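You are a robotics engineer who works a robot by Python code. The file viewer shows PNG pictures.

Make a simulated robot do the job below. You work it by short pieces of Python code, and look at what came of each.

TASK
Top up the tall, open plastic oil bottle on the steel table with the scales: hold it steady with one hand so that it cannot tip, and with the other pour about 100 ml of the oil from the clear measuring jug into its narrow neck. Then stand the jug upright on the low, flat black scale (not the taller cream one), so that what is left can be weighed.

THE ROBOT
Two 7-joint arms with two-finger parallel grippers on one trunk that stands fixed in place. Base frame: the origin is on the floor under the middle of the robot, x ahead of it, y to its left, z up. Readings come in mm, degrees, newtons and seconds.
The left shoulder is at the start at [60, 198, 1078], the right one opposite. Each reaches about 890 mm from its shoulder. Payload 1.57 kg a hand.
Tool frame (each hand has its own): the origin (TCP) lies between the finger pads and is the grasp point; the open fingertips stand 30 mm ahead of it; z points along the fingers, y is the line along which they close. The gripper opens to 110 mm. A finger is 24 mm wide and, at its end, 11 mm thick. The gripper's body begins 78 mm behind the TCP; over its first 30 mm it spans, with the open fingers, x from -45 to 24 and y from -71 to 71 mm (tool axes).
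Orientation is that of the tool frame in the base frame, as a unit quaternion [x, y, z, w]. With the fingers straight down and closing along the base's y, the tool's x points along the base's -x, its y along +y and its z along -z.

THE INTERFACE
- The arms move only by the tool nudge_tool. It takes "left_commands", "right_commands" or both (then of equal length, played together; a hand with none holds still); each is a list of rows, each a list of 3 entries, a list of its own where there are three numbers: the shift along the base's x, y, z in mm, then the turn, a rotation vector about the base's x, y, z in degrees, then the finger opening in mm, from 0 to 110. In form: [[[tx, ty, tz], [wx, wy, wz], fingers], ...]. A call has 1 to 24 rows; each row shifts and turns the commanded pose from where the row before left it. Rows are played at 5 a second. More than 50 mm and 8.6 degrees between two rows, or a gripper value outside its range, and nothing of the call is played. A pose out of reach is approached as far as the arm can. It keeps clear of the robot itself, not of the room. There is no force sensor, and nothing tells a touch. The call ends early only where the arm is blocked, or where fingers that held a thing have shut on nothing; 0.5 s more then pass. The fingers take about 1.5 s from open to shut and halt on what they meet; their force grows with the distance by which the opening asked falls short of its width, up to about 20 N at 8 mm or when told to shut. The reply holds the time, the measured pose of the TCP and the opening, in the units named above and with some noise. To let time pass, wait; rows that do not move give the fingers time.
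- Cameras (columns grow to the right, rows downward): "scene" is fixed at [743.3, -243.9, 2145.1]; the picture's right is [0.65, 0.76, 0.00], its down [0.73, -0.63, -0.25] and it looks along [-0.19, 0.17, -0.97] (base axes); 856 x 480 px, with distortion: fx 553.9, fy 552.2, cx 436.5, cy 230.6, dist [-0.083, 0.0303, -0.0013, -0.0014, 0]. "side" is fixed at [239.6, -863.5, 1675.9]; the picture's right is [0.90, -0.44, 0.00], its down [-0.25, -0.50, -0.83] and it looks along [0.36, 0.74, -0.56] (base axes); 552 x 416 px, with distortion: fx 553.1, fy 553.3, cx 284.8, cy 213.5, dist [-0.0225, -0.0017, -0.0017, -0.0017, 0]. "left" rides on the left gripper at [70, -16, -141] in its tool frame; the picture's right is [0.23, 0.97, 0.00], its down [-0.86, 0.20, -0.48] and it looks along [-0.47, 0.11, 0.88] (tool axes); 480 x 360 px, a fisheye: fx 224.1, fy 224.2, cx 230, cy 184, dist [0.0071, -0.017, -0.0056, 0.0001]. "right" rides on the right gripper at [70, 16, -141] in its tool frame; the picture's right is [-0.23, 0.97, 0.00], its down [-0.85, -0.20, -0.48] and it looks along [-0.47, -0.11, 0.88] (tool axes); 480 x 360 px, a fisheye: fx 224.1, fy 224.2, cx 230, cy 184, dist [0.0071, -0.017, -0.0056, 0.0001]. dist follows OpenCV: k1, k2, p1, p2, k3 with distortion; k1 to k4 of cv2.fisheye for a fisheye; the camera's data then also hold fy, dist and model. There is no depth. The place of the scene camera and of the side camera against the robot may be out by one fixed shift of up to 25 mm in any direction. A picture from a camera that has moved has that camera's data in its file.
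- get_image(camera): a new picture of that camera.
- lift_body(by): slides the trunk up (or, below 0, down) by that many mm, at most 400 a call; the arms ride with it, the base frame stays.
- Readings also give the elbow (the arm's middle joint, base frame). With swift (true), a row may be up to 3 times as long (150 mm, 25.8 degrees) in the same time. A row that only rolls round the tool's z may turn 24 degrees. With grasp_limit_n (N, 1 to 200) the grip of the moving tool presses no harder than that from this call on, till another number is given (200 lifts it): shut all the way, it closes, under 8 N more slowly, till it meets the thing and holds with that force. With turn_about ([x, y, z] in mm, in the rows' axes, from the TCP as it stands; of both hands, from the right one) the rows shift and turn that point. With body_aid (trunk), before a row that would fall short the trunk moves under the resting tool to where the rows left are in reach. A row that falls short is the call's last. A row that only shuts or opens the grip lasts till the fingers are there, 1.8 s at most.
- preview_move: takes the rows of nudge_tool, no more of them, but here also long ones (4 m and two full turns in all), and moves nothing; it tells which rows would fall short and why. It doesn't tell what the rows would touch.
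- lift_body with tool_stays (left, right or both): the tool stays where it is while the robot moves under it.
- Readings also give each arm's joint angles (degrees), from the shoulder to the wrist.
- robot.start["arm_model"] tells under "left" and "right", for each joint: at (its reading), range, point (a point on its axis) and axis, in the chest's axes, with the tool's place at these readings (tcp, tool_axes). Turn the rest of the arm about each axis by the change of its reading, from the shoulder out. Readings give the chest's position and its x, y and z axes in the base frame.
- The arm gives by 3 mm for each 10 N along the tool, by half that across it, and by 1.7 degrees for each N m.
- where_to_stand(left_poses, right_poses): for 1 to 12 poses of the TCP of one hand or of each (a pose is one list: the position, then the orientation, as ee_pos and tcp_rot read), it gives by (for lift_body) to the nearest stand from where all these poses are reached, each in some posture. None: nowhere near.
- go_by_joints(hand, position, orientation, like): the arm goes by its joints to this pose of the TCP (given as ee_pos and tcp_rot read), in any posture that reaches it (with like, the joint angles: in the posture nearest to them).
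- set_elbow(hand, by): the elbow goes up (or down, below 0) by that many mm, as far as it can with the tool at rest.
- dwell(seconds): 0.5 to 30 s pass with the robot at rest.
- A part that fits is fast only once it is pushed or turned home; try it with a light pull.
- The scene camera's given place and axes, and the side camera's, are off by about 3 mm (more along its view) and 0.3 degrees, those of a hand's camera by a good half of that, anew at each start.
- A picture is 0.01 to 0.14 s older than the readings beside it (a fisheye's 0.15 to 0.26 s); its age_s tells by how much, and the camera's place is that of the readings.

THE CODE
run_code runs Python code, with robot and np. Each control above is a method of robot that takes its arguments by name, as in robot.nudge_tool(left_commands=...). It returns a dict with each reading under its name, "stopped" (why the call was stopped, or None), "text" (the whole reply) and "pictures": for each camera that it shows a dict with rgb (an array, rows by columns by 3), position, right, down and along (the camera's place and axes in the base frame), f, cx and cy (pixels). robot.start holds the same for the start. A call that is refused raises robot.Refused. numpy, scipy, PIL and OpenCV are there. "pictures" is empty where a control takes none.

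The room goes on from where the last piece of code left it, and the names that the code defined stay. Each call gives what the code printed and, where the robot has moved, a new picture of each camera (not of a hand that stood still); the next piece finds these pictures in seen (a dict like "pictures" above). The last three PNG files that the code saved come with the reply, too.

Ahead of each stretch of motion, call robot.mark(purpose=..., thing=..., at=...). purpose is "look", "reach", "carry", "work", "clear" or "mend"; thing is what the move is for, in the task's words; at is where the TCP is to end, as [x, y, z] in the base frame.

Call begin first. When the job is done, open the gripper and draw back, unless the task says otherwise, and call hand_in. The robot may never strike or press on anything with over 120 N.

Request:
begin()

```text
The code runs in /workdir/runs/start0.
clock: 0.0
left_ee_pos: [548.9, 196.9, 1085.5]
left_tcp_rot: [0.0, 1.0, 0.001, 0.0]
left_opening: 110.0
left_joint angles: [-38.0, 29.0, -41.0, 77.1, -1.5, 80.4, 1.0]
left_elbow: [211.3, 203.7, 1350.3]
right_ee_pos: [321.6, -501.0, 1083.9]
right_tcp_rot: [0.001, 1.0, 0.0, -0.001]
right_opening: 110.0
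right_joint angles: [52.6, -8.5, 13.5, 99.5, -13.9, 76.3, -37.2]
right_elbow: [59.3, -293.0, 1374.2]
trunk travel left (down, up): [-526.0, 64.0]
chest position: [1.6, -1.3, 1078.0]
chest axes: [[1.0, 0.0, -0.0013], [0.0, 1.0, 0.0007], [0.0013, -0.0007, 1.0]]
at 0 s; pictures: scene, right, left, side
```

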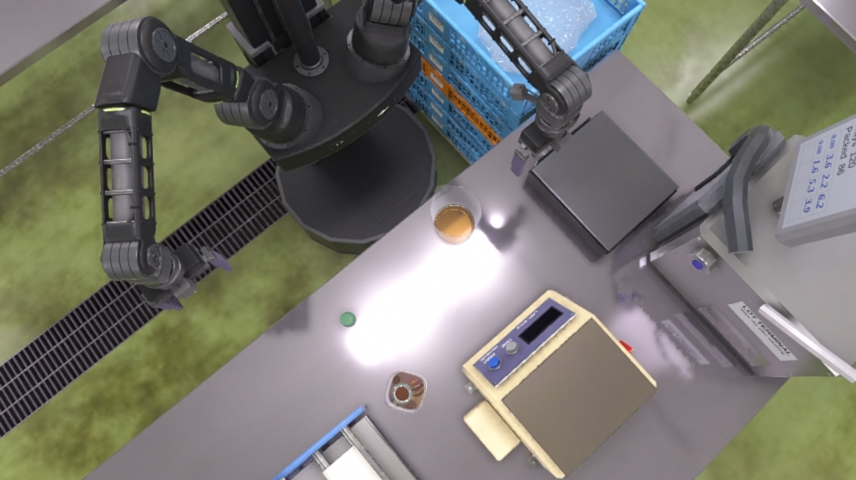

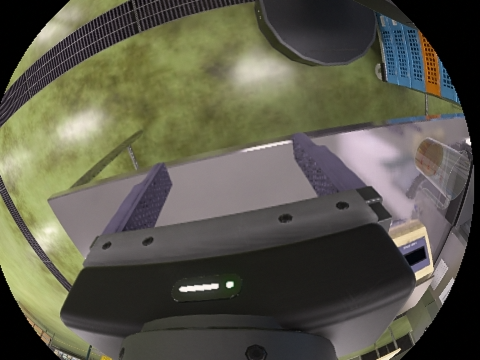

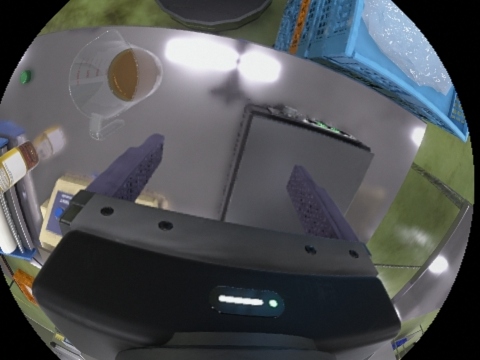

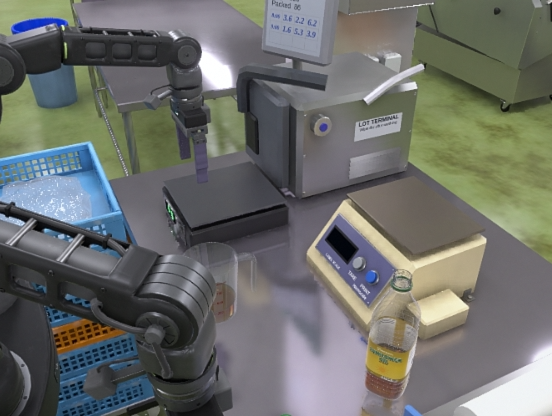

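```python
import numpy as np, cv2
from PIL import Image
S=robot.start
print(S.keys())
for k,v in S['pictures'].items():
    print(k,{a:(b if a!='rgb' else b.shape) for a,b in v.items()})
print(S['arm_model'])
def crop(p,box,sc,name):
    im=Image.fromarray(p['rgb']).crop(box)
    im=im.resize((im.width*sc,im.height*sc),Image.BICUBIC); im.save(name)
P=S['pictures']
crop(P['scene'],(320,160,540,430),4,'a.png')
crop(P['side'],(150,220,450,416),4,'b.png')
crop(P['left'],(0,10,200,210),5,'c.png')
```

```text
dict_keys(['stopped', 'text', 'clock', 'left_ee_pos', 'left_tcp_rot', 'left_opening', 'left_joint angles', 'left_elbow', 'right_ee_pos', 'right_tcp_rot', 'right_opening', 'right_joint angles', 'right_elbow', 'trunk travel left (down, up)', 'chest position', 'chest axes', 'pictures', 'arm_model'])
scene {'position': array([ 743.3, -243.9, 2145.1]), 'right': array([0.6521, 0.7582, 0.    ]), 'down': array([ 0.7333, -0.6307, -0.2539]), 'along': array([-0.1925,  0.1656, -0.9672]), 'f': 553.9, 'cx': 436.5, 'cy': 230.6, 'fy': 552.2, 'dist': array([-0.083 ,  0.0303, -0.0013, -0.0014,  0.    ]), 'model': 'radial', 'age_s': 0.097, 'rgb': (480, 856, 3)}
right {'position': array([ 252.6, -483.7, 1225.7]), 'right': array([2.271e-01, 9.738e-01, 6.000e-04]), 'down': array([ 0.8544, -0.1995,  0.4799]), 'along': array([ 0.4674, -0.1085, -0.8774]), 'f': 224.1, 'cx': 230.0, 'cy': 184.0, 'fy': 224.2, 'dist': array([ 0.0071, -0.017 , -0.0056,  0.0001]), 'model': 'fisheye', 'age_s': 0.207, 'rgb': (360, 480, 3)}
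left {'position': array([ 479.5,  182. , 1225. ]), 'right': array([-0.2264,  0.974 , -0.0019]), 'down': array([0.8554, 0.1997, 0.4779]), 'along': array([ 0.4658,  0.1065, -0.8784]), 'f': 224.1, 'cx': 230.0, 'cy': 184.0, 'fy': 224.2, 'dist': array([ 0.0071, -0.017 , -0.0056,  0.0001]), 'model': 'fisheye', 'age_s': 0.155, 'rgb': (360, 480, 3)}
side {'position': array([ 239.6, -863.5, 1675.9]), 'right': array([ 0.8981, -0.4398,  0.    ]), 'down': array([-0.246 , -0.5023, -0.829 ]), 'along': array([ 0.3646,  0.7445, -0.5593]), 'f': 553.1, 'cx': 284.8, 'cy': 213.5, 'fy': 553.3, 'dist': array([-0.0225, -0.0017, -0.0017, -0.0017,  0.    ]), 'model': 'radial', 'age_s': 0.104, 'rgb': (416, 552, 3)}
{'left': {'at': [-38.02, 29.03, -40.97, 77.11, -1.53, 80.39, 1.03], 'range': [[-129.0, 129.0], [-84.0, 118.0], [-147.0, 147.0], [2.0, 147.0], [-164.0, 164.0], [-81.0, 81.0], [-172.0, 172.0]], 'point': [[58.8, 144.1, -150.3], [58.6, 199.1, 0.2], [93.8, 201.0, 85.6], [209.3, 204.4, 271.1], [321.0, 203.4, 289.0], [545.7, 199.3, 251.5], [545.8, 199.3, 181.5]], 'axis': [[-0.0012, 0.3435, 0.9392], [0.6163, 0.7399, -0.2698], [-0.3811, -0.0196, -0.9243], [0.0134, 0.9996, -0.0268], [-0.9862, 0.0176, 0.1649], [0.0178, 0.9998, -0.0005], [-0.0021, 0.0005, 1.0]], 'slides': [False, False, False, False, False, False, False], 'tcp': [546.2, 199.2, 8.5], 'tool_axes': [[-1.0, -0.0002, -0.0021], [-0.0002, 1.0, -0.0005], [0.0021, -0.0005, -1.0]]}, 'right': {'at': [52.62, -8.51, 13.53, 99.52, -13.86, 76.26, -37.18], 'range': [[-129.0, 129.0], [-84.0, 118.0], [-147.0, 147.0], [2.0, 147.0], [-164.0, 164.0], [-81.0, 81.0], [-172.0, 172.0]], 'point': [[58.8, -142.8, -150.2], [58.6, -197.7, 0.4], [50.2, -218.8, 90.0], [58.3, -290.8, 296.3], [142.7, -365.7, 305.0], [319.0, -499.4, 251.2], [319.1, -499.5, 181.2]],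 'axis': [[0.0012, 0.3423, -0.9396], [0.7944, 0.5704, 0.2088], [-0.0911, -0.228, 0.9694], [0.6319, 0.7392, 0.2332], [0.7742, -0.5873, -0.236], [0.6045, 0.7966, 0.0004], [0.0015, -0.0006, -1.0]], 'slides': [False, False, False, False, False, False, False], 'tcp': [319.4, -499.6, 8.2], 'tool_axes': [[-1.0, 0.0001, -0.0015], [0.0001, 1.0, -0.0006], [0.0015, -0.0006, -1.0]]}}
at 0 s; pictures: a.png, b.png, c.png
```

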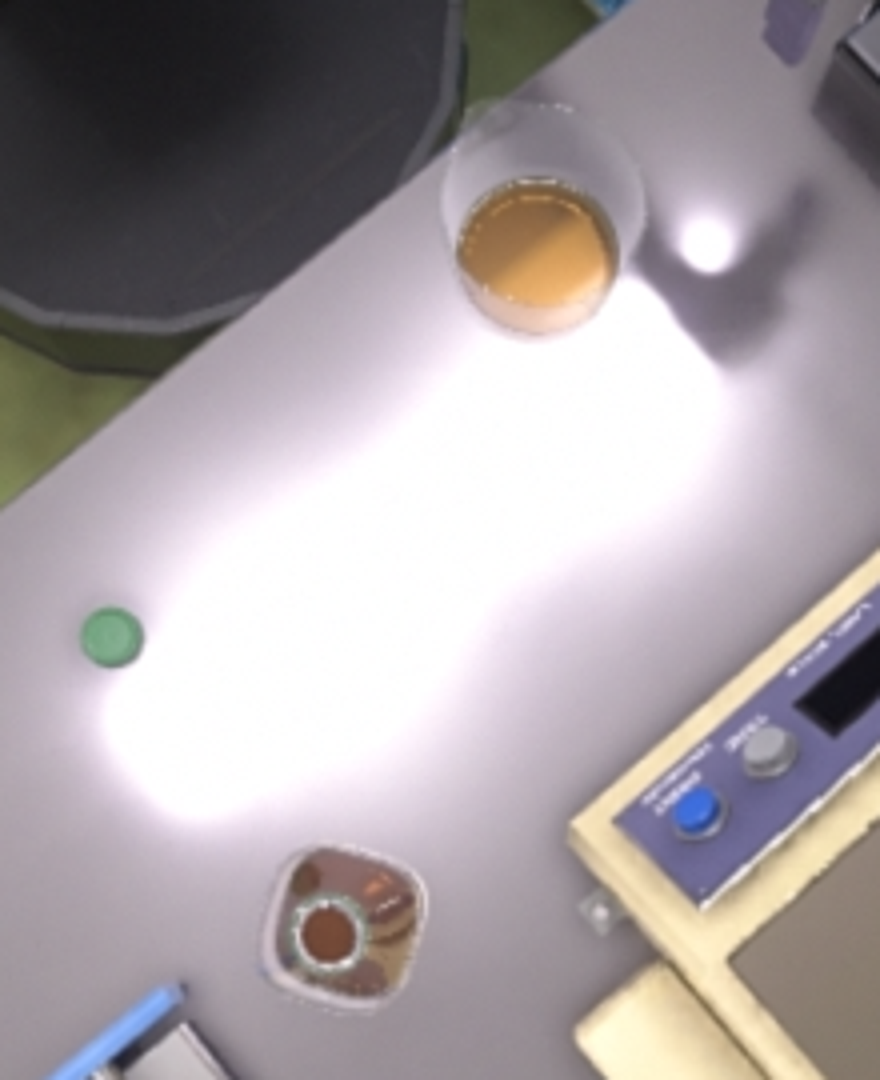

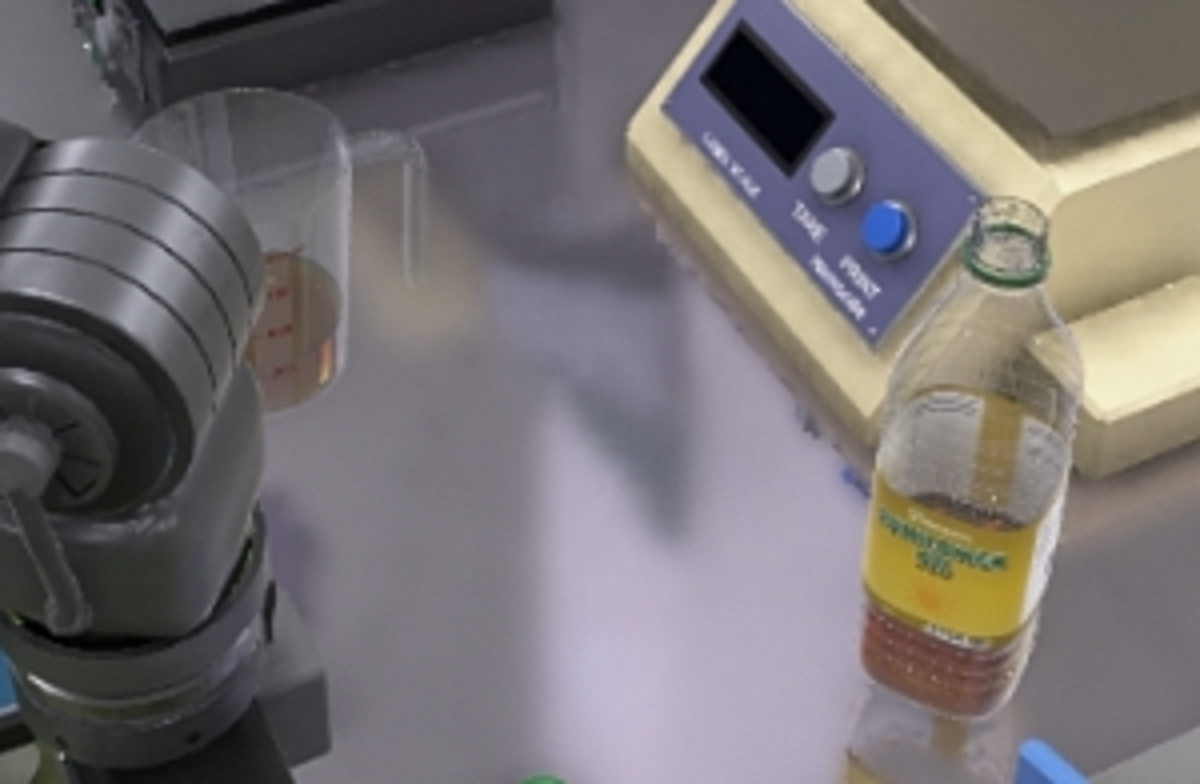

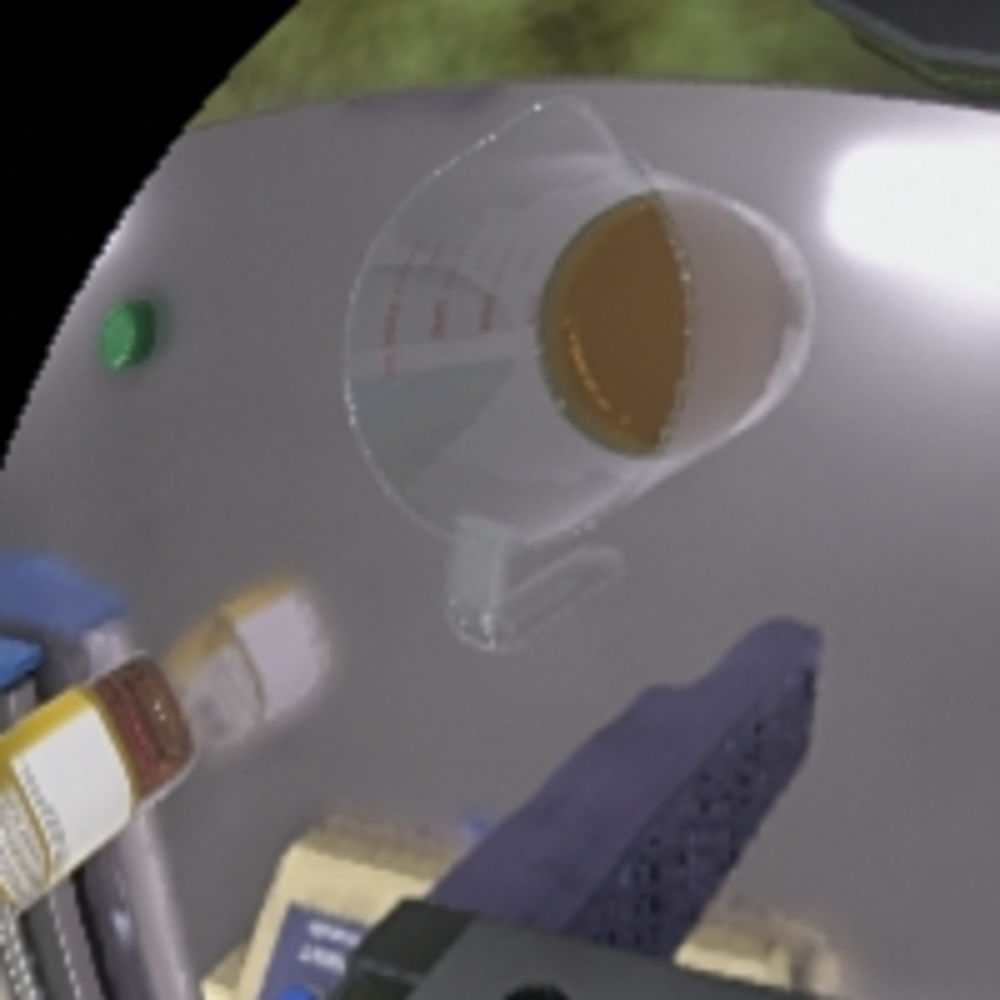

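```python
from scipy.spatial.transform import Rotation as R
from scipy.optimize import least_squares
np.set_printoptions(precision=3,suppress=True,linewidth=160)
def camR(p): return np.array([p['right'],p['down'],p['along']])
def Kof(p): return np.array([[p['f'],0,p['cx']],[0,p['fy'],p['cy']],[0,0,1.]])
def ray(p,uv):
    uv=np.array(uv,float).reshape(-1,1,2)
    if p['model']=='fisheye':
        x=(uv[:,0,0]-p['cx'])/p['f'];y=(uv[:,0,1]-p['cy'])/p['fy']
        td=np.hypot(x,y); th=td.copy(); k=p['dist']
        for i in range(30):
            f=th*(1+k[0]*th**2+k[1]*th**4+k[2]*th**6+k[3]*th**8)-td
            df=1+3*k[0]*th**2+5*k[1]*th**4+7*k[2]*th**6+9*k[3]*th**8
            th=th-f/df
        d=np.stack([np.sin(th)*x/np.maximum(td,1e-9),np.sin(th)*y/np.maximum(td,1e-9),np.cos(th)],1)
    else:
        n=cv2.undistortPoints(uv,Kof(p),np.array(p['dist'])).reshape(-1,2)
        d=np.c_[n,np.ones(len(n))]
    d=d@camR(p); d/=np.linalg.norm(d,axis=1)[:,None]
    return d if len(d)>1 else d[0]
def proj(p,X):
    X=np.array(X,float); one=X.ndim==1; X=X.reshape(-1,3)
    c=(X-p['position'])@camR(p).T
    k=p['dist']
    if p['model']=='fisheye':
        r=np.hypot(c[:,0],c[:,1]); th=np.arctan2(r,c[:,2])
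        td=th*(1+k[0]*th**2+k[1]*th**4+k[2]*th**6+k[3]*th**8)
        x=td*c[:,0]/np.maximum(r,1e-9);y=td*c[:,1]/np.maximum(r,1e-9)
    else:
        a=c[:,0]/c[:,2];b=c[:,1]/c[:,2];r2=a*a+b*b
        g=1+k[0]*r2+k[1]*r2**2+k[4]*r2**3
        x=a*g+2*k[2]*a*b+k[3]*(r2+2*a*a); y=b*g+k[2]*(r2+2*b*b)+2*k[3]*a*b
    o=np.stack([x*p['f']+p['cx'],y*p['fy']+p['cy']],1)
    return o[0] if one else o
def onz(p,uv,z):
    d=ray(p,uv); 
    if d.ndim==1: return p['position']+d*(z-p['position'][2])/d[2]
    return p['position']+d*((z-p['position'][2])/d[:,2])[:,None]
def tri(*obs):
    A=np.zeros((3,3));b=np.zeros(3)
    for p,uv in obs:
        d=ray(p,uv);M=np.eye(3)-np.outer(d,d);A+=M;b+=M@p['position']
    X=np.linalg.solve(A,b)
    return X,[round(float(np.linalg.norm(np.cross(ray(p,uv),X-p['position']))),1) for p,uv in obs]
def snap(cam,n=6):
    ps=[robot.get_image(camera=cam)['pictures'][cam] for i in range(n)]
    p=dict(ps[-1]); 
    p['f32']=np.mean([q['rgb'].astype(np.float32) for q in ps],0)
    p['rgb']=np.clip(p['f32']+.5,0,255).astype(np.uint8)
    for k in ['position','right','down','along']: p[k]=np.mean([q[k] for q in ps],0)
    return p
def show(p,box,sc,name,pts=None,lines=None,gain=None,grid=10):
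    x0,y0,x1,y1=box
    a=(p['f32'] if 'f32' in p else p['rgb'].astype(np.float32))[y0:y1,x0:x1]
    if gain is not None: a=(a-gain[0])*255/(gain[1]-gain[0])
    a=cv2.resize(a,None,fx=sc,fy=sc,interpolation=cv2.INTER_CUBIC)
    a=np.ascontiguousarray(np.clip(a,0,255).astype(np.uint8))
    T=lambda uv:(int(round((uv[0]-x0+.5)*sc-.5)),int(round((uv[1]-y0+.5)*sc-.5)))
    if grid:
        for x in range(-(-x0//grid)*grid,x1,grid):
            u=T((x,0))[0]; cv2.line(a,(u,0),(u,6),(255,255,0),1); cv2.putText(a,str(x),(u-10,18),0,.35,(255,255,0),1)
        for y in range(-(-y0//grid)*grid,y1,grid):
            v=T((0,y))[1]; cv2.line(a,(0,v),(6,v),(255,255,0),1); cv2.putText(a,str(y),(8,v+4),0,.35,(255,255,0),1)
    if lines is not None:
        for L in lines:
            for q in proj(p,np.array(L)): cv2.circle(a,T(q),1,(0,255,0),-1)
    if pts is not None:
        for q in proj(p,np.array(pts).reshape(-1,3)): cv2.drawMarker(a,T(q),(255,0,0),0,9,1)
    Image.fromarray(a).save(name)
    return a
def U(box,sc,*pts):
    o=np.array([((u+.5)/sc-.5+box[0],(v+.5)/sc-.5+box[1]) for u,v in pts])
    return o[0] if len(o)==1 else o
P0={c:snap(c) for c in ['scene','side','left','right']}
print(robot.get_image(camera='side')['text'])
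show(P0['left'],(60,20,170,150),8,'a.png',gain=(60,190))
show(P0['side'],(175,232,270,332),10,'b.png',gain=(40,190))
show(P0['right'],(400,125,480,225),10,'c.png',gain=(40,200))
```

```text
taken
at 0 s; pictures: a.png, b.png, c.png
```

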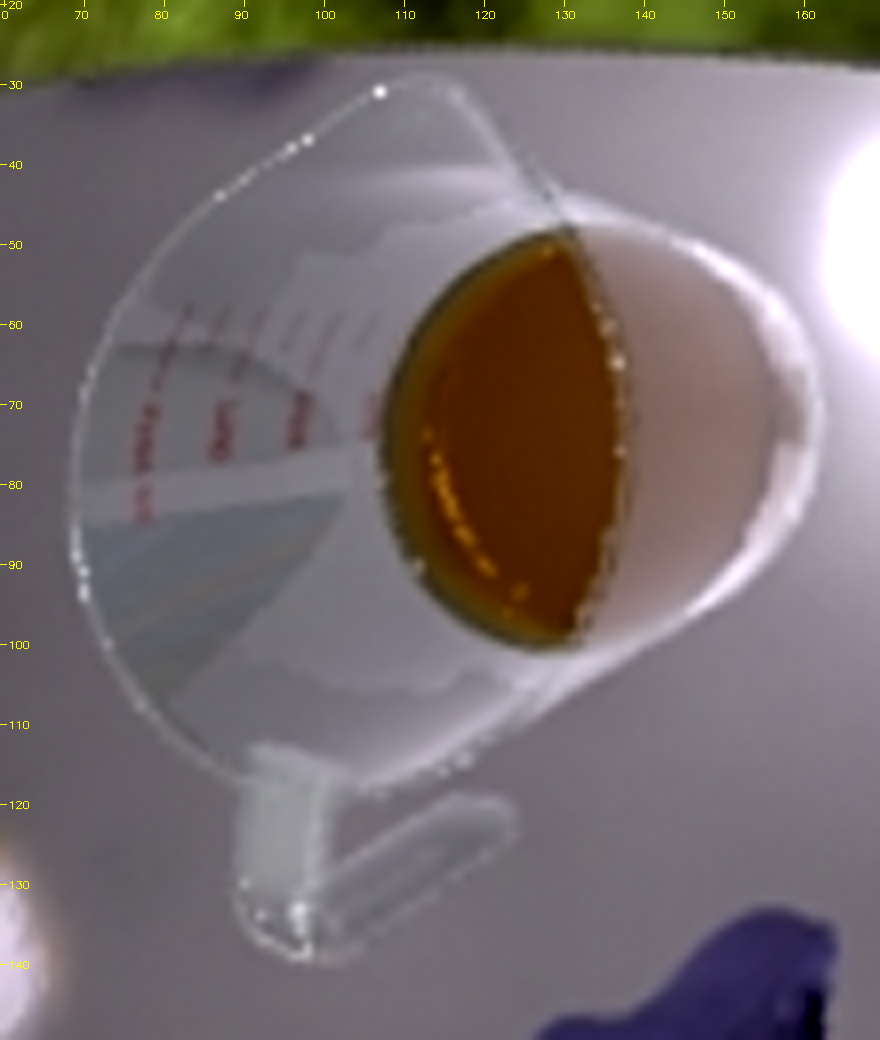

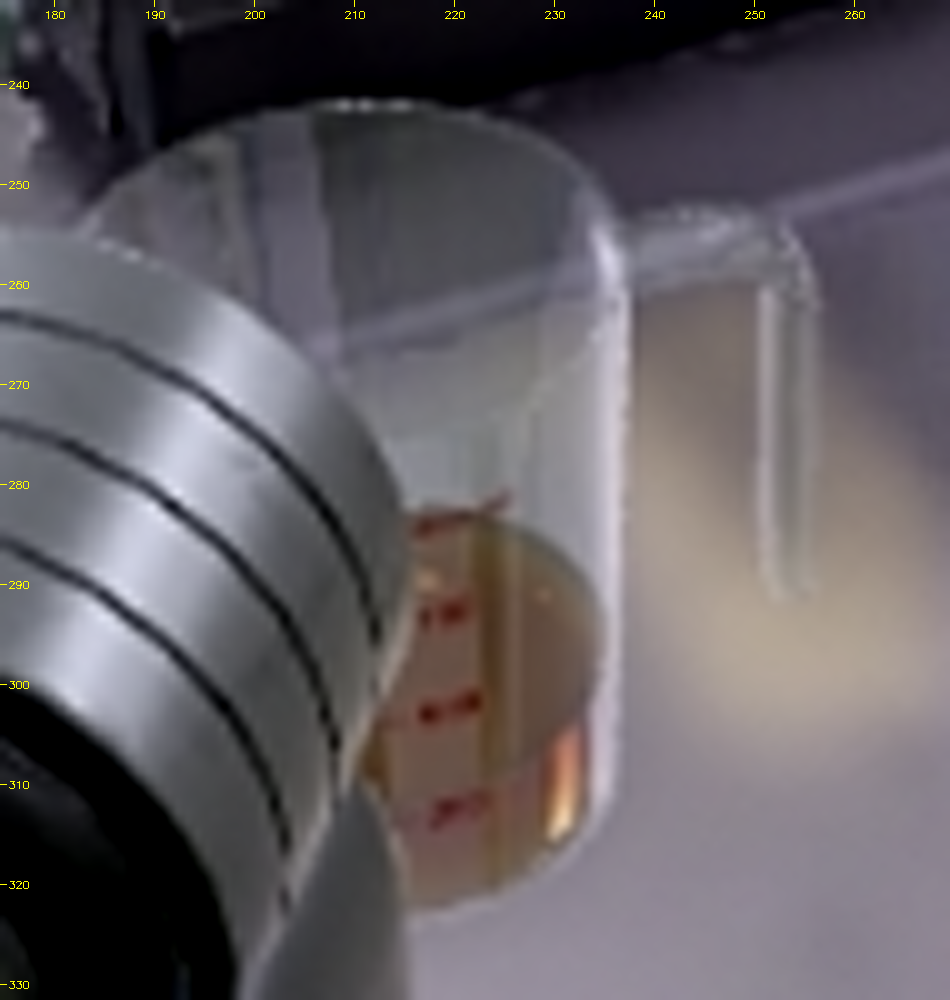

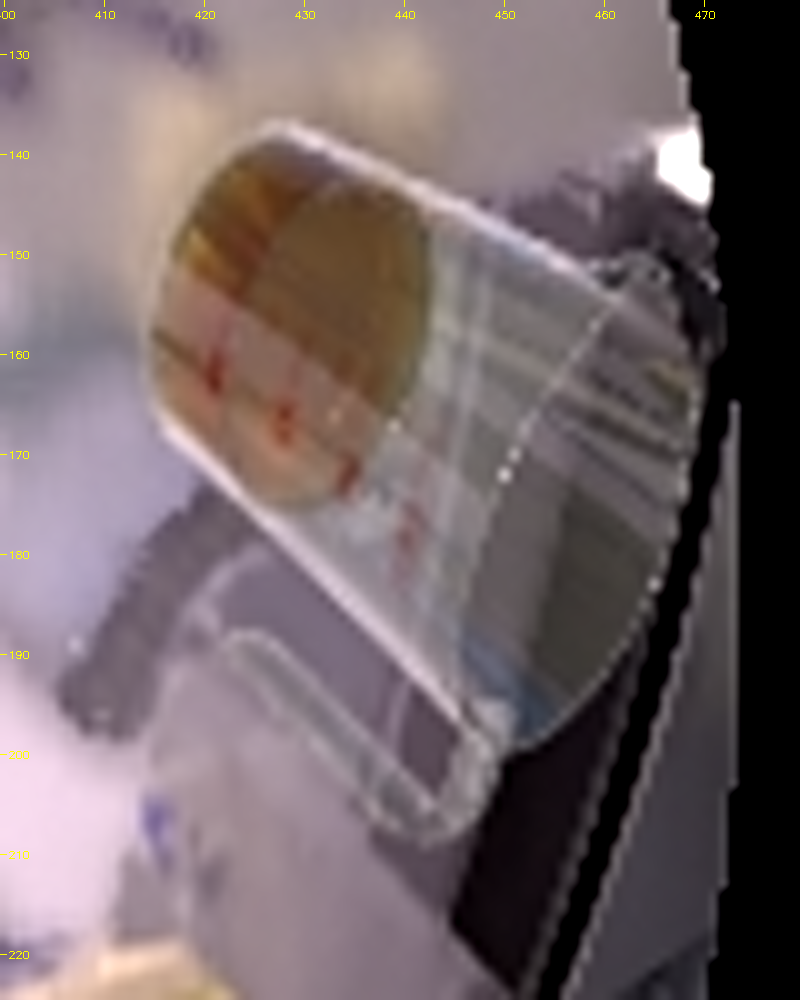

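```python
show(P0['scene'],(330,170,510,420),5,'a.png')
show(P0['side'],(325,260,435,416),7,'b.png')
show(P0['left'],(0,0,400,240),3,'c.png',grid=20)
```

```text
at 0 s; pictures: a.png, b.png, c.png
```

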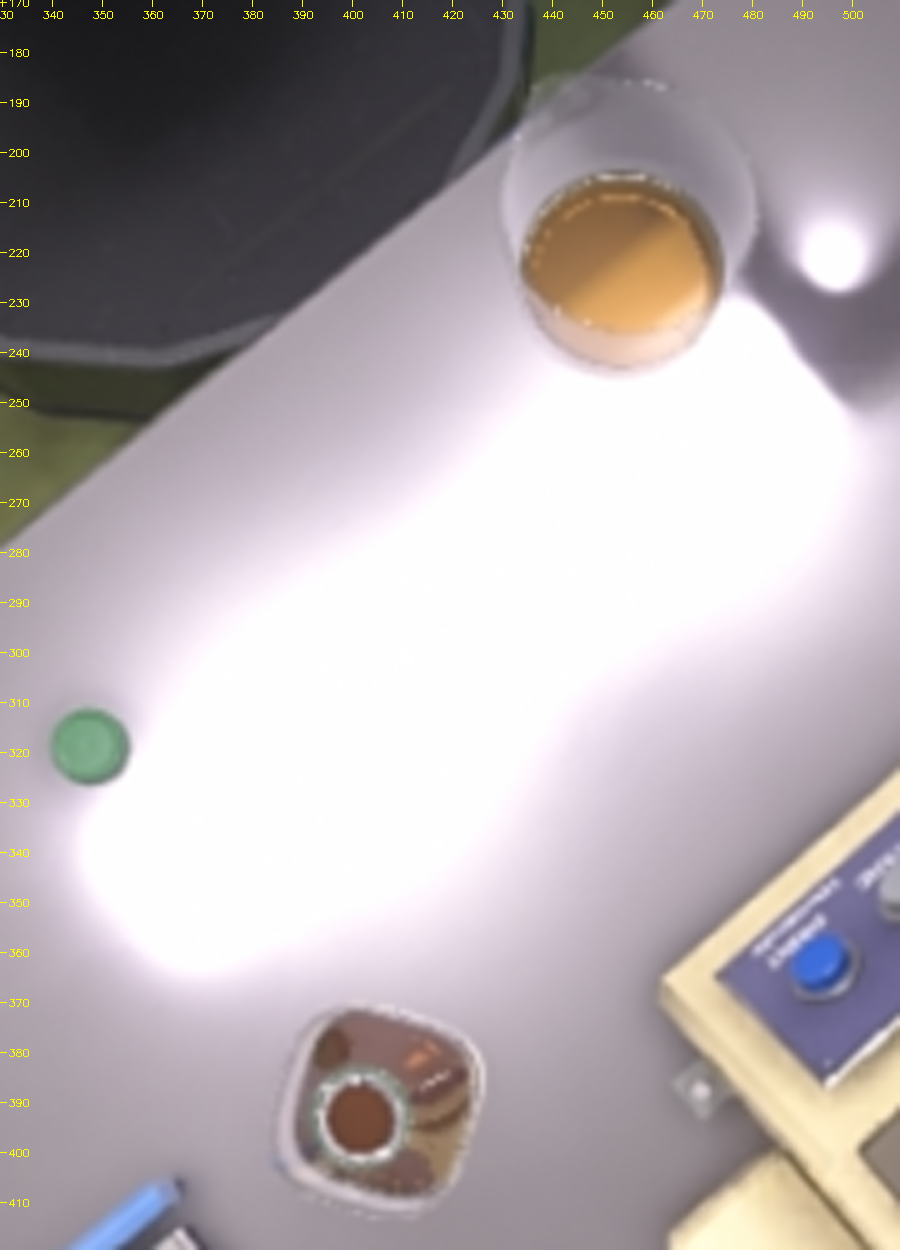

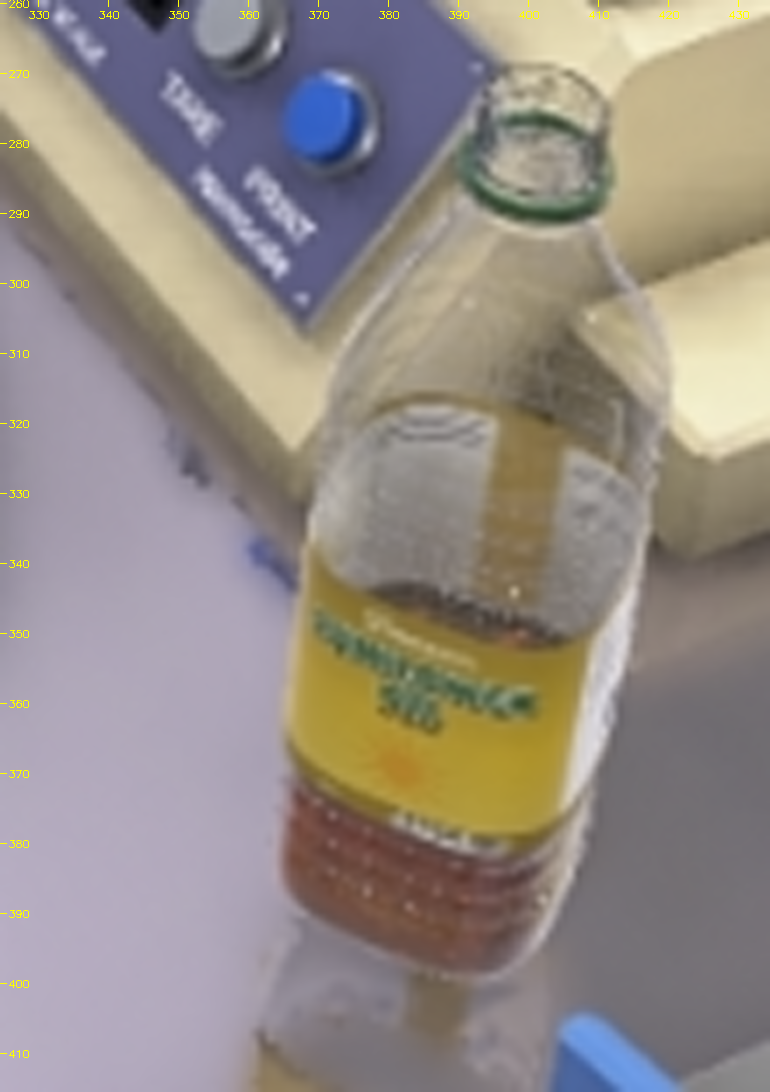

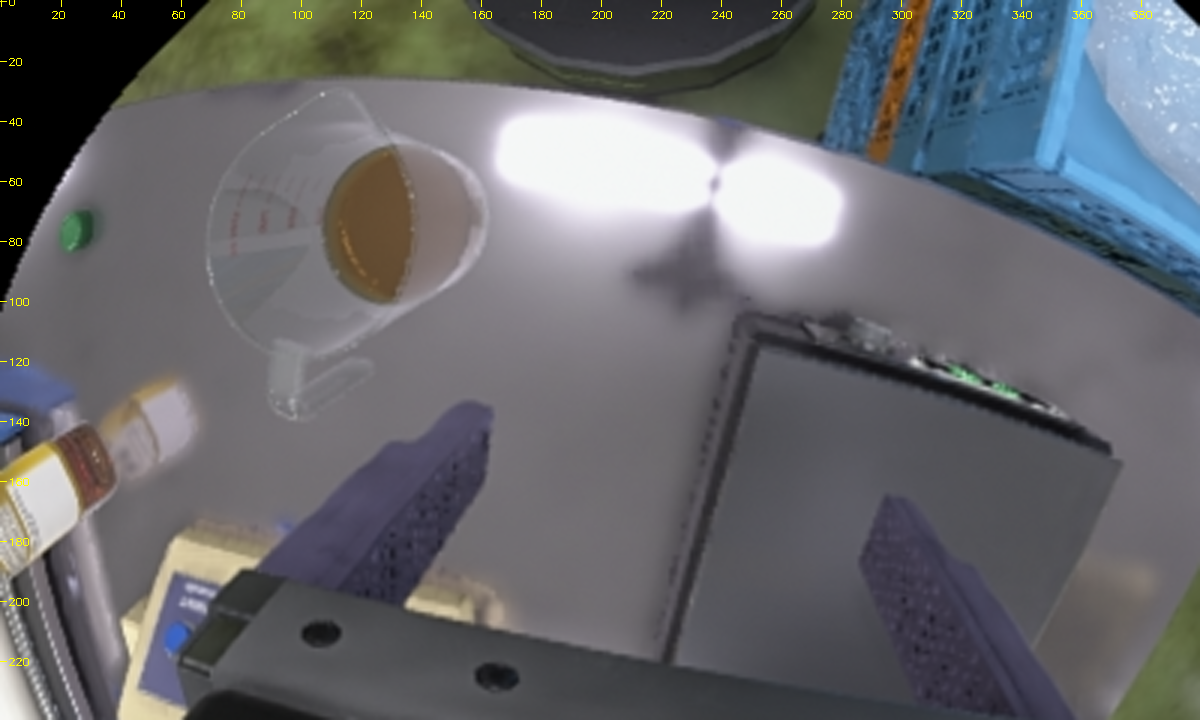

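```python
show(P0['scene'],(490,70,700,280),5,'a.png')
show(P0['side'],(140,90,310,260),6,'b.png',gain=(0,200))
show(P0['scene'],(110,210,260,330),7,'c.png',gain=(0,200))
```

```text
at 0 s; pictures: a.png, b.png, c.png
```

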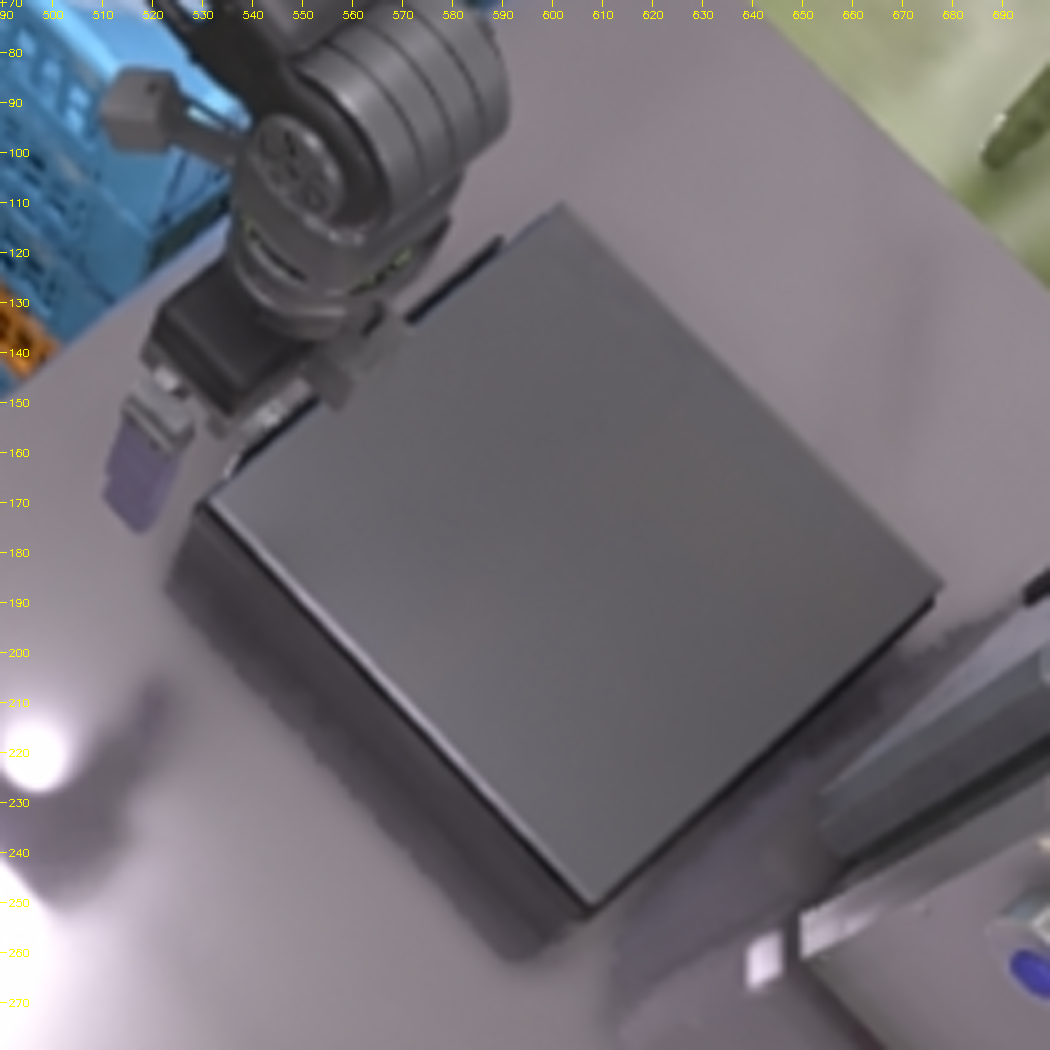

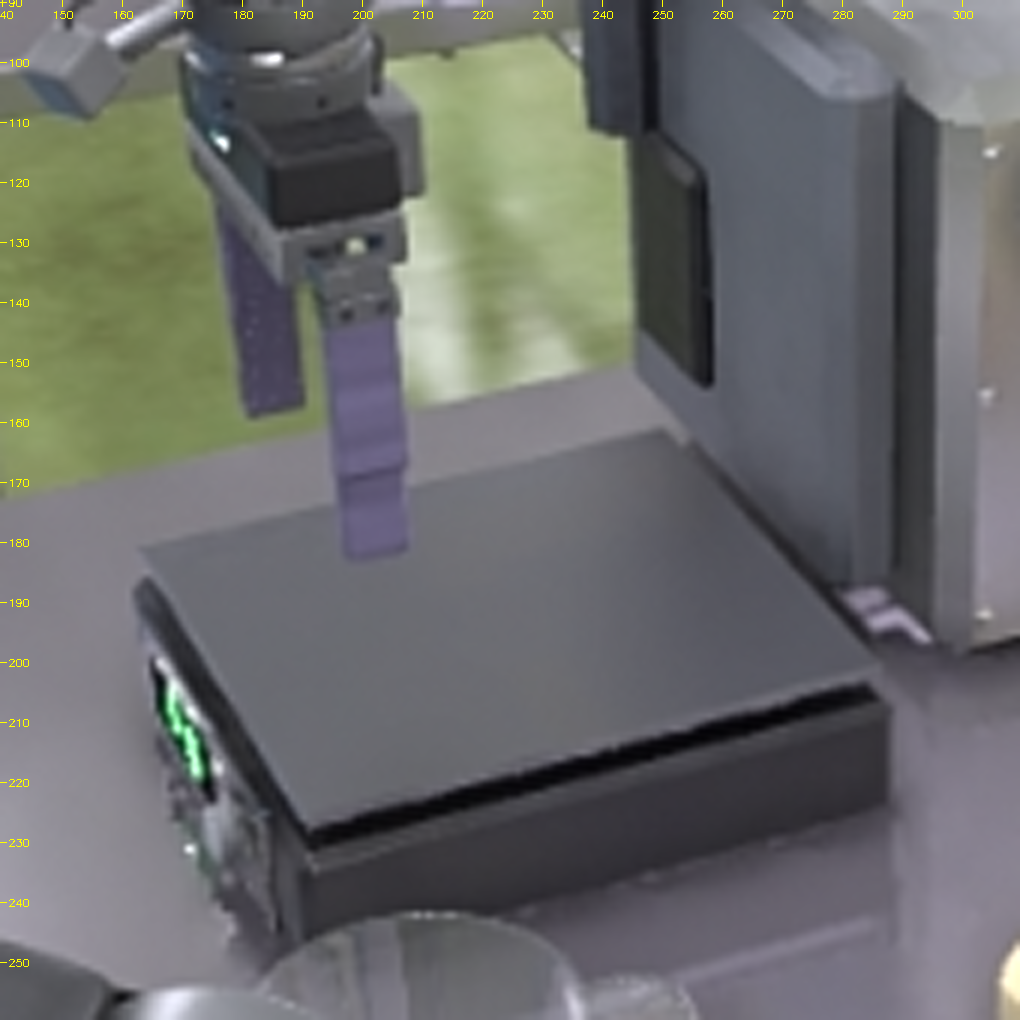

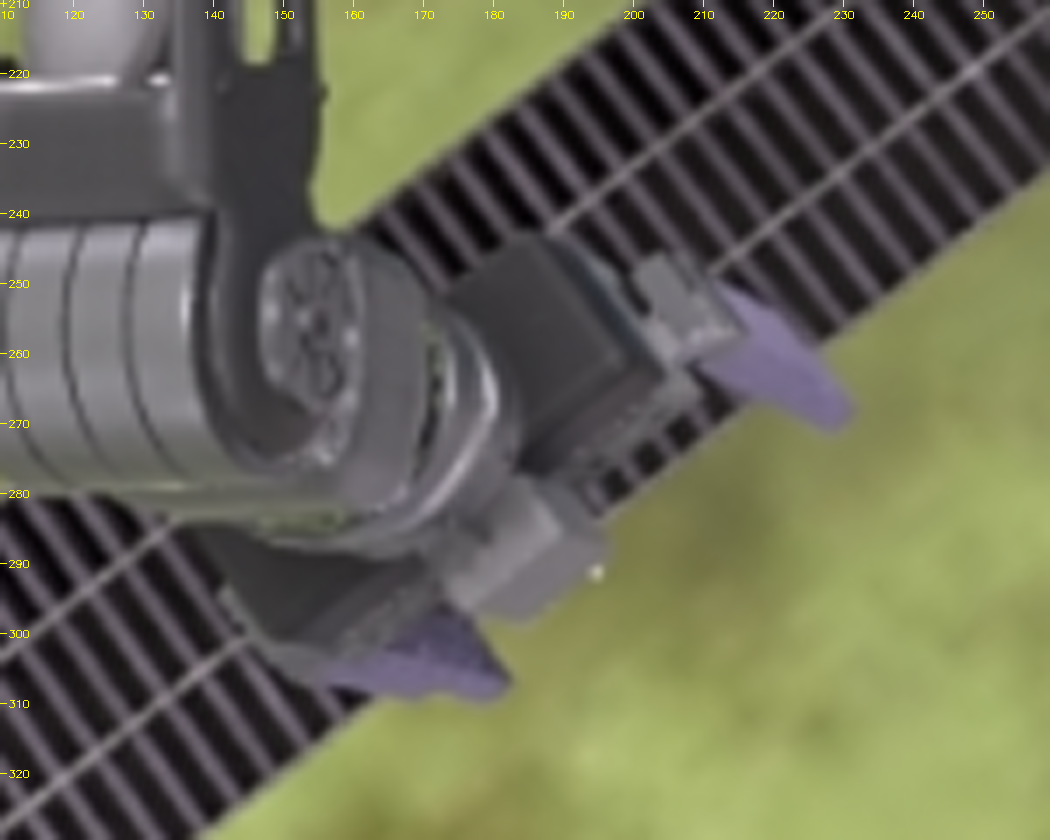

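```python
bs=((490,70),5); bd=((140,90),6); bl=((0,0),3); bs2=((330,170),5); bd2=((325,260),7); bs3=((110,210),7)
obs={
 'A':{'scene':U(*bs,(208,497)),'side':U(*bd,(306,815)),'left':U(*bl,(757,347))},
 'B':{'scene':U(*bs,(562,202)),'side':U(*bd,(135,549)),'left':U(*bl,(1123,462))},
 'C':{'scene':U(*bs,(945,583)),'side':U(*bd,(663,428))},
 'D':{'scene':U(*bs,(594,901)),'side':U(*bd,(882,665))},
 'cap':{'scene':U(*bs2,(89,745)),'left':U(*bl,(73,231))},
 'blue':{'scene':U(*bs2,(820,960)),'side':U(*bd2,(318,121)),'left':U(*bl,(177,637))},
 'mouth':{'scene':U(*bs2,(360,1119)),'side':U(*bd2,(545,105))},
 'hend':{'left':U((60,20),8,(488,815)),'side':U((175,232),10,(787,590)),'right':U((400,125),10,(235,645))},
 'spout':{'left':U((60,20),8,(430,75)),'right':U((400,125),10,(645,254)),'scene':U(*bs2,(538,84))},
}
for k,o in obs.items(): print(k,tri(*[(P0[c],uv) for c,uv in o.items()]))
Lp=np.array(S['left_ee_pos']);Rp=np.array(S['right_ee_pos'])
known=[('side',Lp+[0,-66,-30],U(*bd,(376,556))),('side',Lp+[0,55,-30],U(*bd,(274,412))),
 ('scene',Lp+[12,-66,-30],U(*bs,(139,537))),('scene',Lp+[-12,-66,-30],U(*bs,(101,496))),
 ('scene',Rp+[12,-55,-30],U(*bs3,(514,682))),('scene',Rp+[12,60,-30],U(*bs3,(846,423)))]
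for c,X,uv in known: print(c,proj(P0[c],X),uv)
```

```text
A (array([527.153, 234.851, 895.297]), [8.3, 8.0, 10.3])
B (array([527.667, 489.528, 879.073]), [7.8, 9.1, 15.2])
C (array([792.807, 500.385, 875.648]), [1.4, 1.4])
D (array([791.422, 250.676, 878.953]), [0.8, 0.8])
cap (array([ 512.474, -318.278,  828.898]), [4.8, 4.8])
blue (array([ 801.802, -133.674,  907.763]), [3.3, 3.9, 3.0])
mouth (array([ 726.937, -315.508, 1076.17 ]), [0.2, 0.2])
hend (array([596.034,  -3.053, 835.749]), [5.4, 13.0, 10.3])
spout (array([436.061,  21.841, 944.269]), [6.0, 8.9, 13.2])
side [211.233 185.231] [202.25 182.25]
side [193.545 161.124] [185.25 158.25]
scene [515.798 185.838] [517.4 177. ]
scene [508.011 177.619] [509.8 168.8]
scene [183.043 317.362] [183. 307.]
scene [229.229 280.526] [230.429 270.   ]
at 0 s; pictures: none, as the robot has not moved
```

```python
def adj(p,dt,dr):
    q=dict(p); q['position']=p['position']+dt
    M=R.from_rotvec(np.radians(dr)).as_matrix()
    for k in ['right','down','along']: q[k]=M@p[k]
    return q
names=list(obs)
X0=np.array([tri(*[(P0[c],uv) for c,uv in obs[k].items()])[0] for k in names])
def cams(x):
    s=x[:3]
    return {'scene':adj(P0['scene'],s+x[3:6],x[6:9]),'side':adj(P0['side'],s+x[9:12],x[12:15]),
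            'left':adj(P0['left'],x[15:18],x[18:21]),'right':adj(P0['right'],x[21:24],x[24:27])}
def res(x):
    C=cams(x);X=x[27:].reshape(-1,3);r=[]
    for i,k in enumerate(names):
        w=1/1.5 if k in('hend','spout') else 1/.5
        for c,uv in obs[k].items(): r+=list((proj(C[c],X[i])-uv)*w)
    for c,Xk,uv in known: r+=list((proj(C[c],Xk)-uv)/.8)
    r+=list(x[:3]/20)+list(x[3:6]/3)+list(x[6:9]/.25)+list(x[9:12]/3)+list(x[12:15]/.25)+list(x[15:18]/1.5)+list(x[18:21]/.15)+list(x[21:24]/1.5)+list(x[24:27]/.15)
    return np.array(r)
sol=least_squares(res,np.r_[np.zeros(27),X0.ravel()]); x=sol.x
print(x[:27].reshape(-1,3)); print(sol.fun)
for k,X in zip(names,x[27:].reshape(-1,3)): print(k,X)
C0=cams(x); xcal=x.copy()
```

```text
[[ 12.376 -11.623  -7.549]
 [ -0.294  -0.553  -0.518]
 [ -0.074  -0.014   0.149]
 [  0.573   0.291   0.348]
 [  0.055  -0.08   -0.106]
 [ -0.034   1.081   0.359]
 [  0.066   0.004   0.104]
 [ -0.078   0.153   0.13 ]
 [  0.021  -0.003   0.016]]
[-0.141  0.22  -0.633  0.076 -0.039  0.367 -0.02   0.063  0.711 -0.068  0.386 -0.407  0.01   0.055 -0.066 -0.017  0.037  0.271 -0.302 -0.066  0.102  0.079
 -0.076 -0.144 -0.494 -0.198  0.18  -0.032  0.365  0.336  0.     0.061 -0.054 -0.006  0.034 -0.144  0.309  0.16   0.429 -0.014 -0.04  -0.186  0.045 -0.042
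  0.229  0.238  0.213 -0.122  0.008  0.083  0.268 -0.755  0.022 -0.785  0.758  0.175 -0.52   0.497  0.619 -0.581 -0.377 -0.098 -0.184 -0.173 -0.297 -0.056
  0.595  0.191  0.097  0.116  0.222 -0.319 -0.424 -0.023  0.721  0.24   0.438  0.028  0.693 -0.052  0.102  0.087  0.142 -0.02   0.104]
A [537.032 231.186 880.952]
B [536.539 479.905 876.355]
C [804.086 479.76  876.662]
D [803.109 232.913 878.705]
cap [ 519.113 -334.311  813.118]
blue [ 815.575 -144.923  898.089]
mouth [ 739.734 -329.015 1072.379]
hend [603.531  -4.498 829.46 ]
spout [439.663  15.89  939.774]
at 0 s; pictures: none, as the robot has not moved
```

```python
jl=((60,20),8); jd=((175,232),10); jr=((400,125),10)
rim={'left':U(*jl,(220,196),(150,262),(110,325),(91,372),(76,440),(74,500),(77,556),(84,592),(107,644),(140,705),(185,748),(375,795),(442,772),(464,760),(583,615),(604,555),(620,452),(618,362),(606,326),(580,240)),
 'side':U(*jd,(100,213),(160,158),(250,119),(345,104),(400,105),(500,123),(570,163),(612,215),(627,275),(585,345),(500,408),(420,432)),
 'right':U(*jr,(505,474),(514,454),(534,414),(560,373),(695,385),(690,470),(676,530),(655,584),(610,665),(560,720)),
 'scene':U(*bs2,(640,83),(664,87),(715,120),(748,170),(755,205),(748,245),(503,200),(510,150),(512,250),(560,311),(590,323))}
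oil={'left':U(*jl,(560,228),(490,250),(430,305),(392,375),(381,450),(390,520),(420,578),(470,625),(540,650)),
 'side':U(*jd,(450,510),(500,517),(560,553),(595,605),(600,660),(570,718),(500,768),(420,787)),
 'right':U(*jr,(360,180),(400,192),(430,240),(432,300),(415,380),(380,450),(335,500),(290,507),(250,280),(280,220),(320,190)),
 'scene':U(*bs2,(622,172),(570,184),(535,220),(522,265),(680,190),(712,225),(724,265))}
base={'left':U(*jl,(822,410),(812,345),(785,295),(815,480),(785,540)),
 'side':U(*jd,(420,918),(480,908),(540,882),(585,845)),
 'right':U(*jr,(240,140),(195,190),(165,255),(145,330),(147,385)),
 'scene':U(*bs2,(615,374),(570,362),(665,360),(540,330),(700,325))}
ang=np.radians(np.arange(0,360,.25))
def circ(cx,cy,z,r,a=ang): return np.c_[cx+r*np.cos(a),cy+r*np.sin(a),np.full(len(a),z)]
def cdist(p,curve,pts):
    q=proj(p,curve); d=np.linalg.norm(q[None]-pts[:,None],axis=2); i=d.argmin(1)
    t=q[(i+1)%len(q)]-q[i-1]; t/=np.linalg.norm(t,axis=1)[:,None]
    e=pts-q[i]; return e[:,0]*t[:,1]-e[:,1]*t[:,0]
for nm,D,z,r in [('rim',rim,940,55),('oil',oil,850,48),('base',base,800,45)]:
    s=least_squares(lambda v:np.concatenate([cdist(C0[c],circ(*v),D[c]) for c in D]),[515,5,z,r],diff_step=1e-4)
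    print(nm,s.x,np.std(s.fun))
def f(v):
    return np.concatenate([cdist(C0[c],circ(v[0],v[1],v[2+2*i],v[3+2*i]),D[c]) for i,D in enumerate([rim,oil,base]) for c in D])
s=least_squares(f,[515,5,940,55,850,48,800,45],diff_step=1e-4);print(s.x,np.std(s.fun));v=s.x
a2=ang[::16]
L=[circ(v[0],v[1],v[2+2*i],v[3+2*i],a2) for i in range(3)]
show(C0['left'],(60,20,170,150),8,'a.png',gain=(60,190),lines=L)
show(C0['side'],(175,232,270,332),10,'b.png',gain=(40,190),lines=L)
show(C0['right'],(400,125,480,225),10,'c.png',gain=(40,200),lines=L)
for a,b,c in [((146,440),(445,523),(412,525)),((222,432),(445,614),(349,475)),((299,421),(448,709),(285,425)),((370,415),(452,808),(214,376))]:
    print(tri((C0['left'],U(*jl,a)),(C0['side'],U(*jd,b)),(C0['right'],U(*jr,c))))
```

```text
rim [510.46    9.039 943.409  58.696] 0.5992339043499976
oil [510.186   8.726 837.068  49.232] 0.6428159454070673
base [508.632  10.788 796.4    47.105] 0.6885377633138012
[510.065   9.316 943.568  58.698 836.893  49.398 797.824  47.546] 0.6910333100986856
(array([509.085, -49.31 , 919.665]), [0.4, 1.7, 1.7])
(array([508.954, -47.912, 893.822]), [0.5, 1.5, 1.6])
(array([508.682, -46.093, 865.963]), [0.1, 1.4, 1.4])
(array([508.815, -44.964, 835.837]), [0.1, 2.2, 2.2])
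at 0 s; pictures: a.png, b.png, c.png
```

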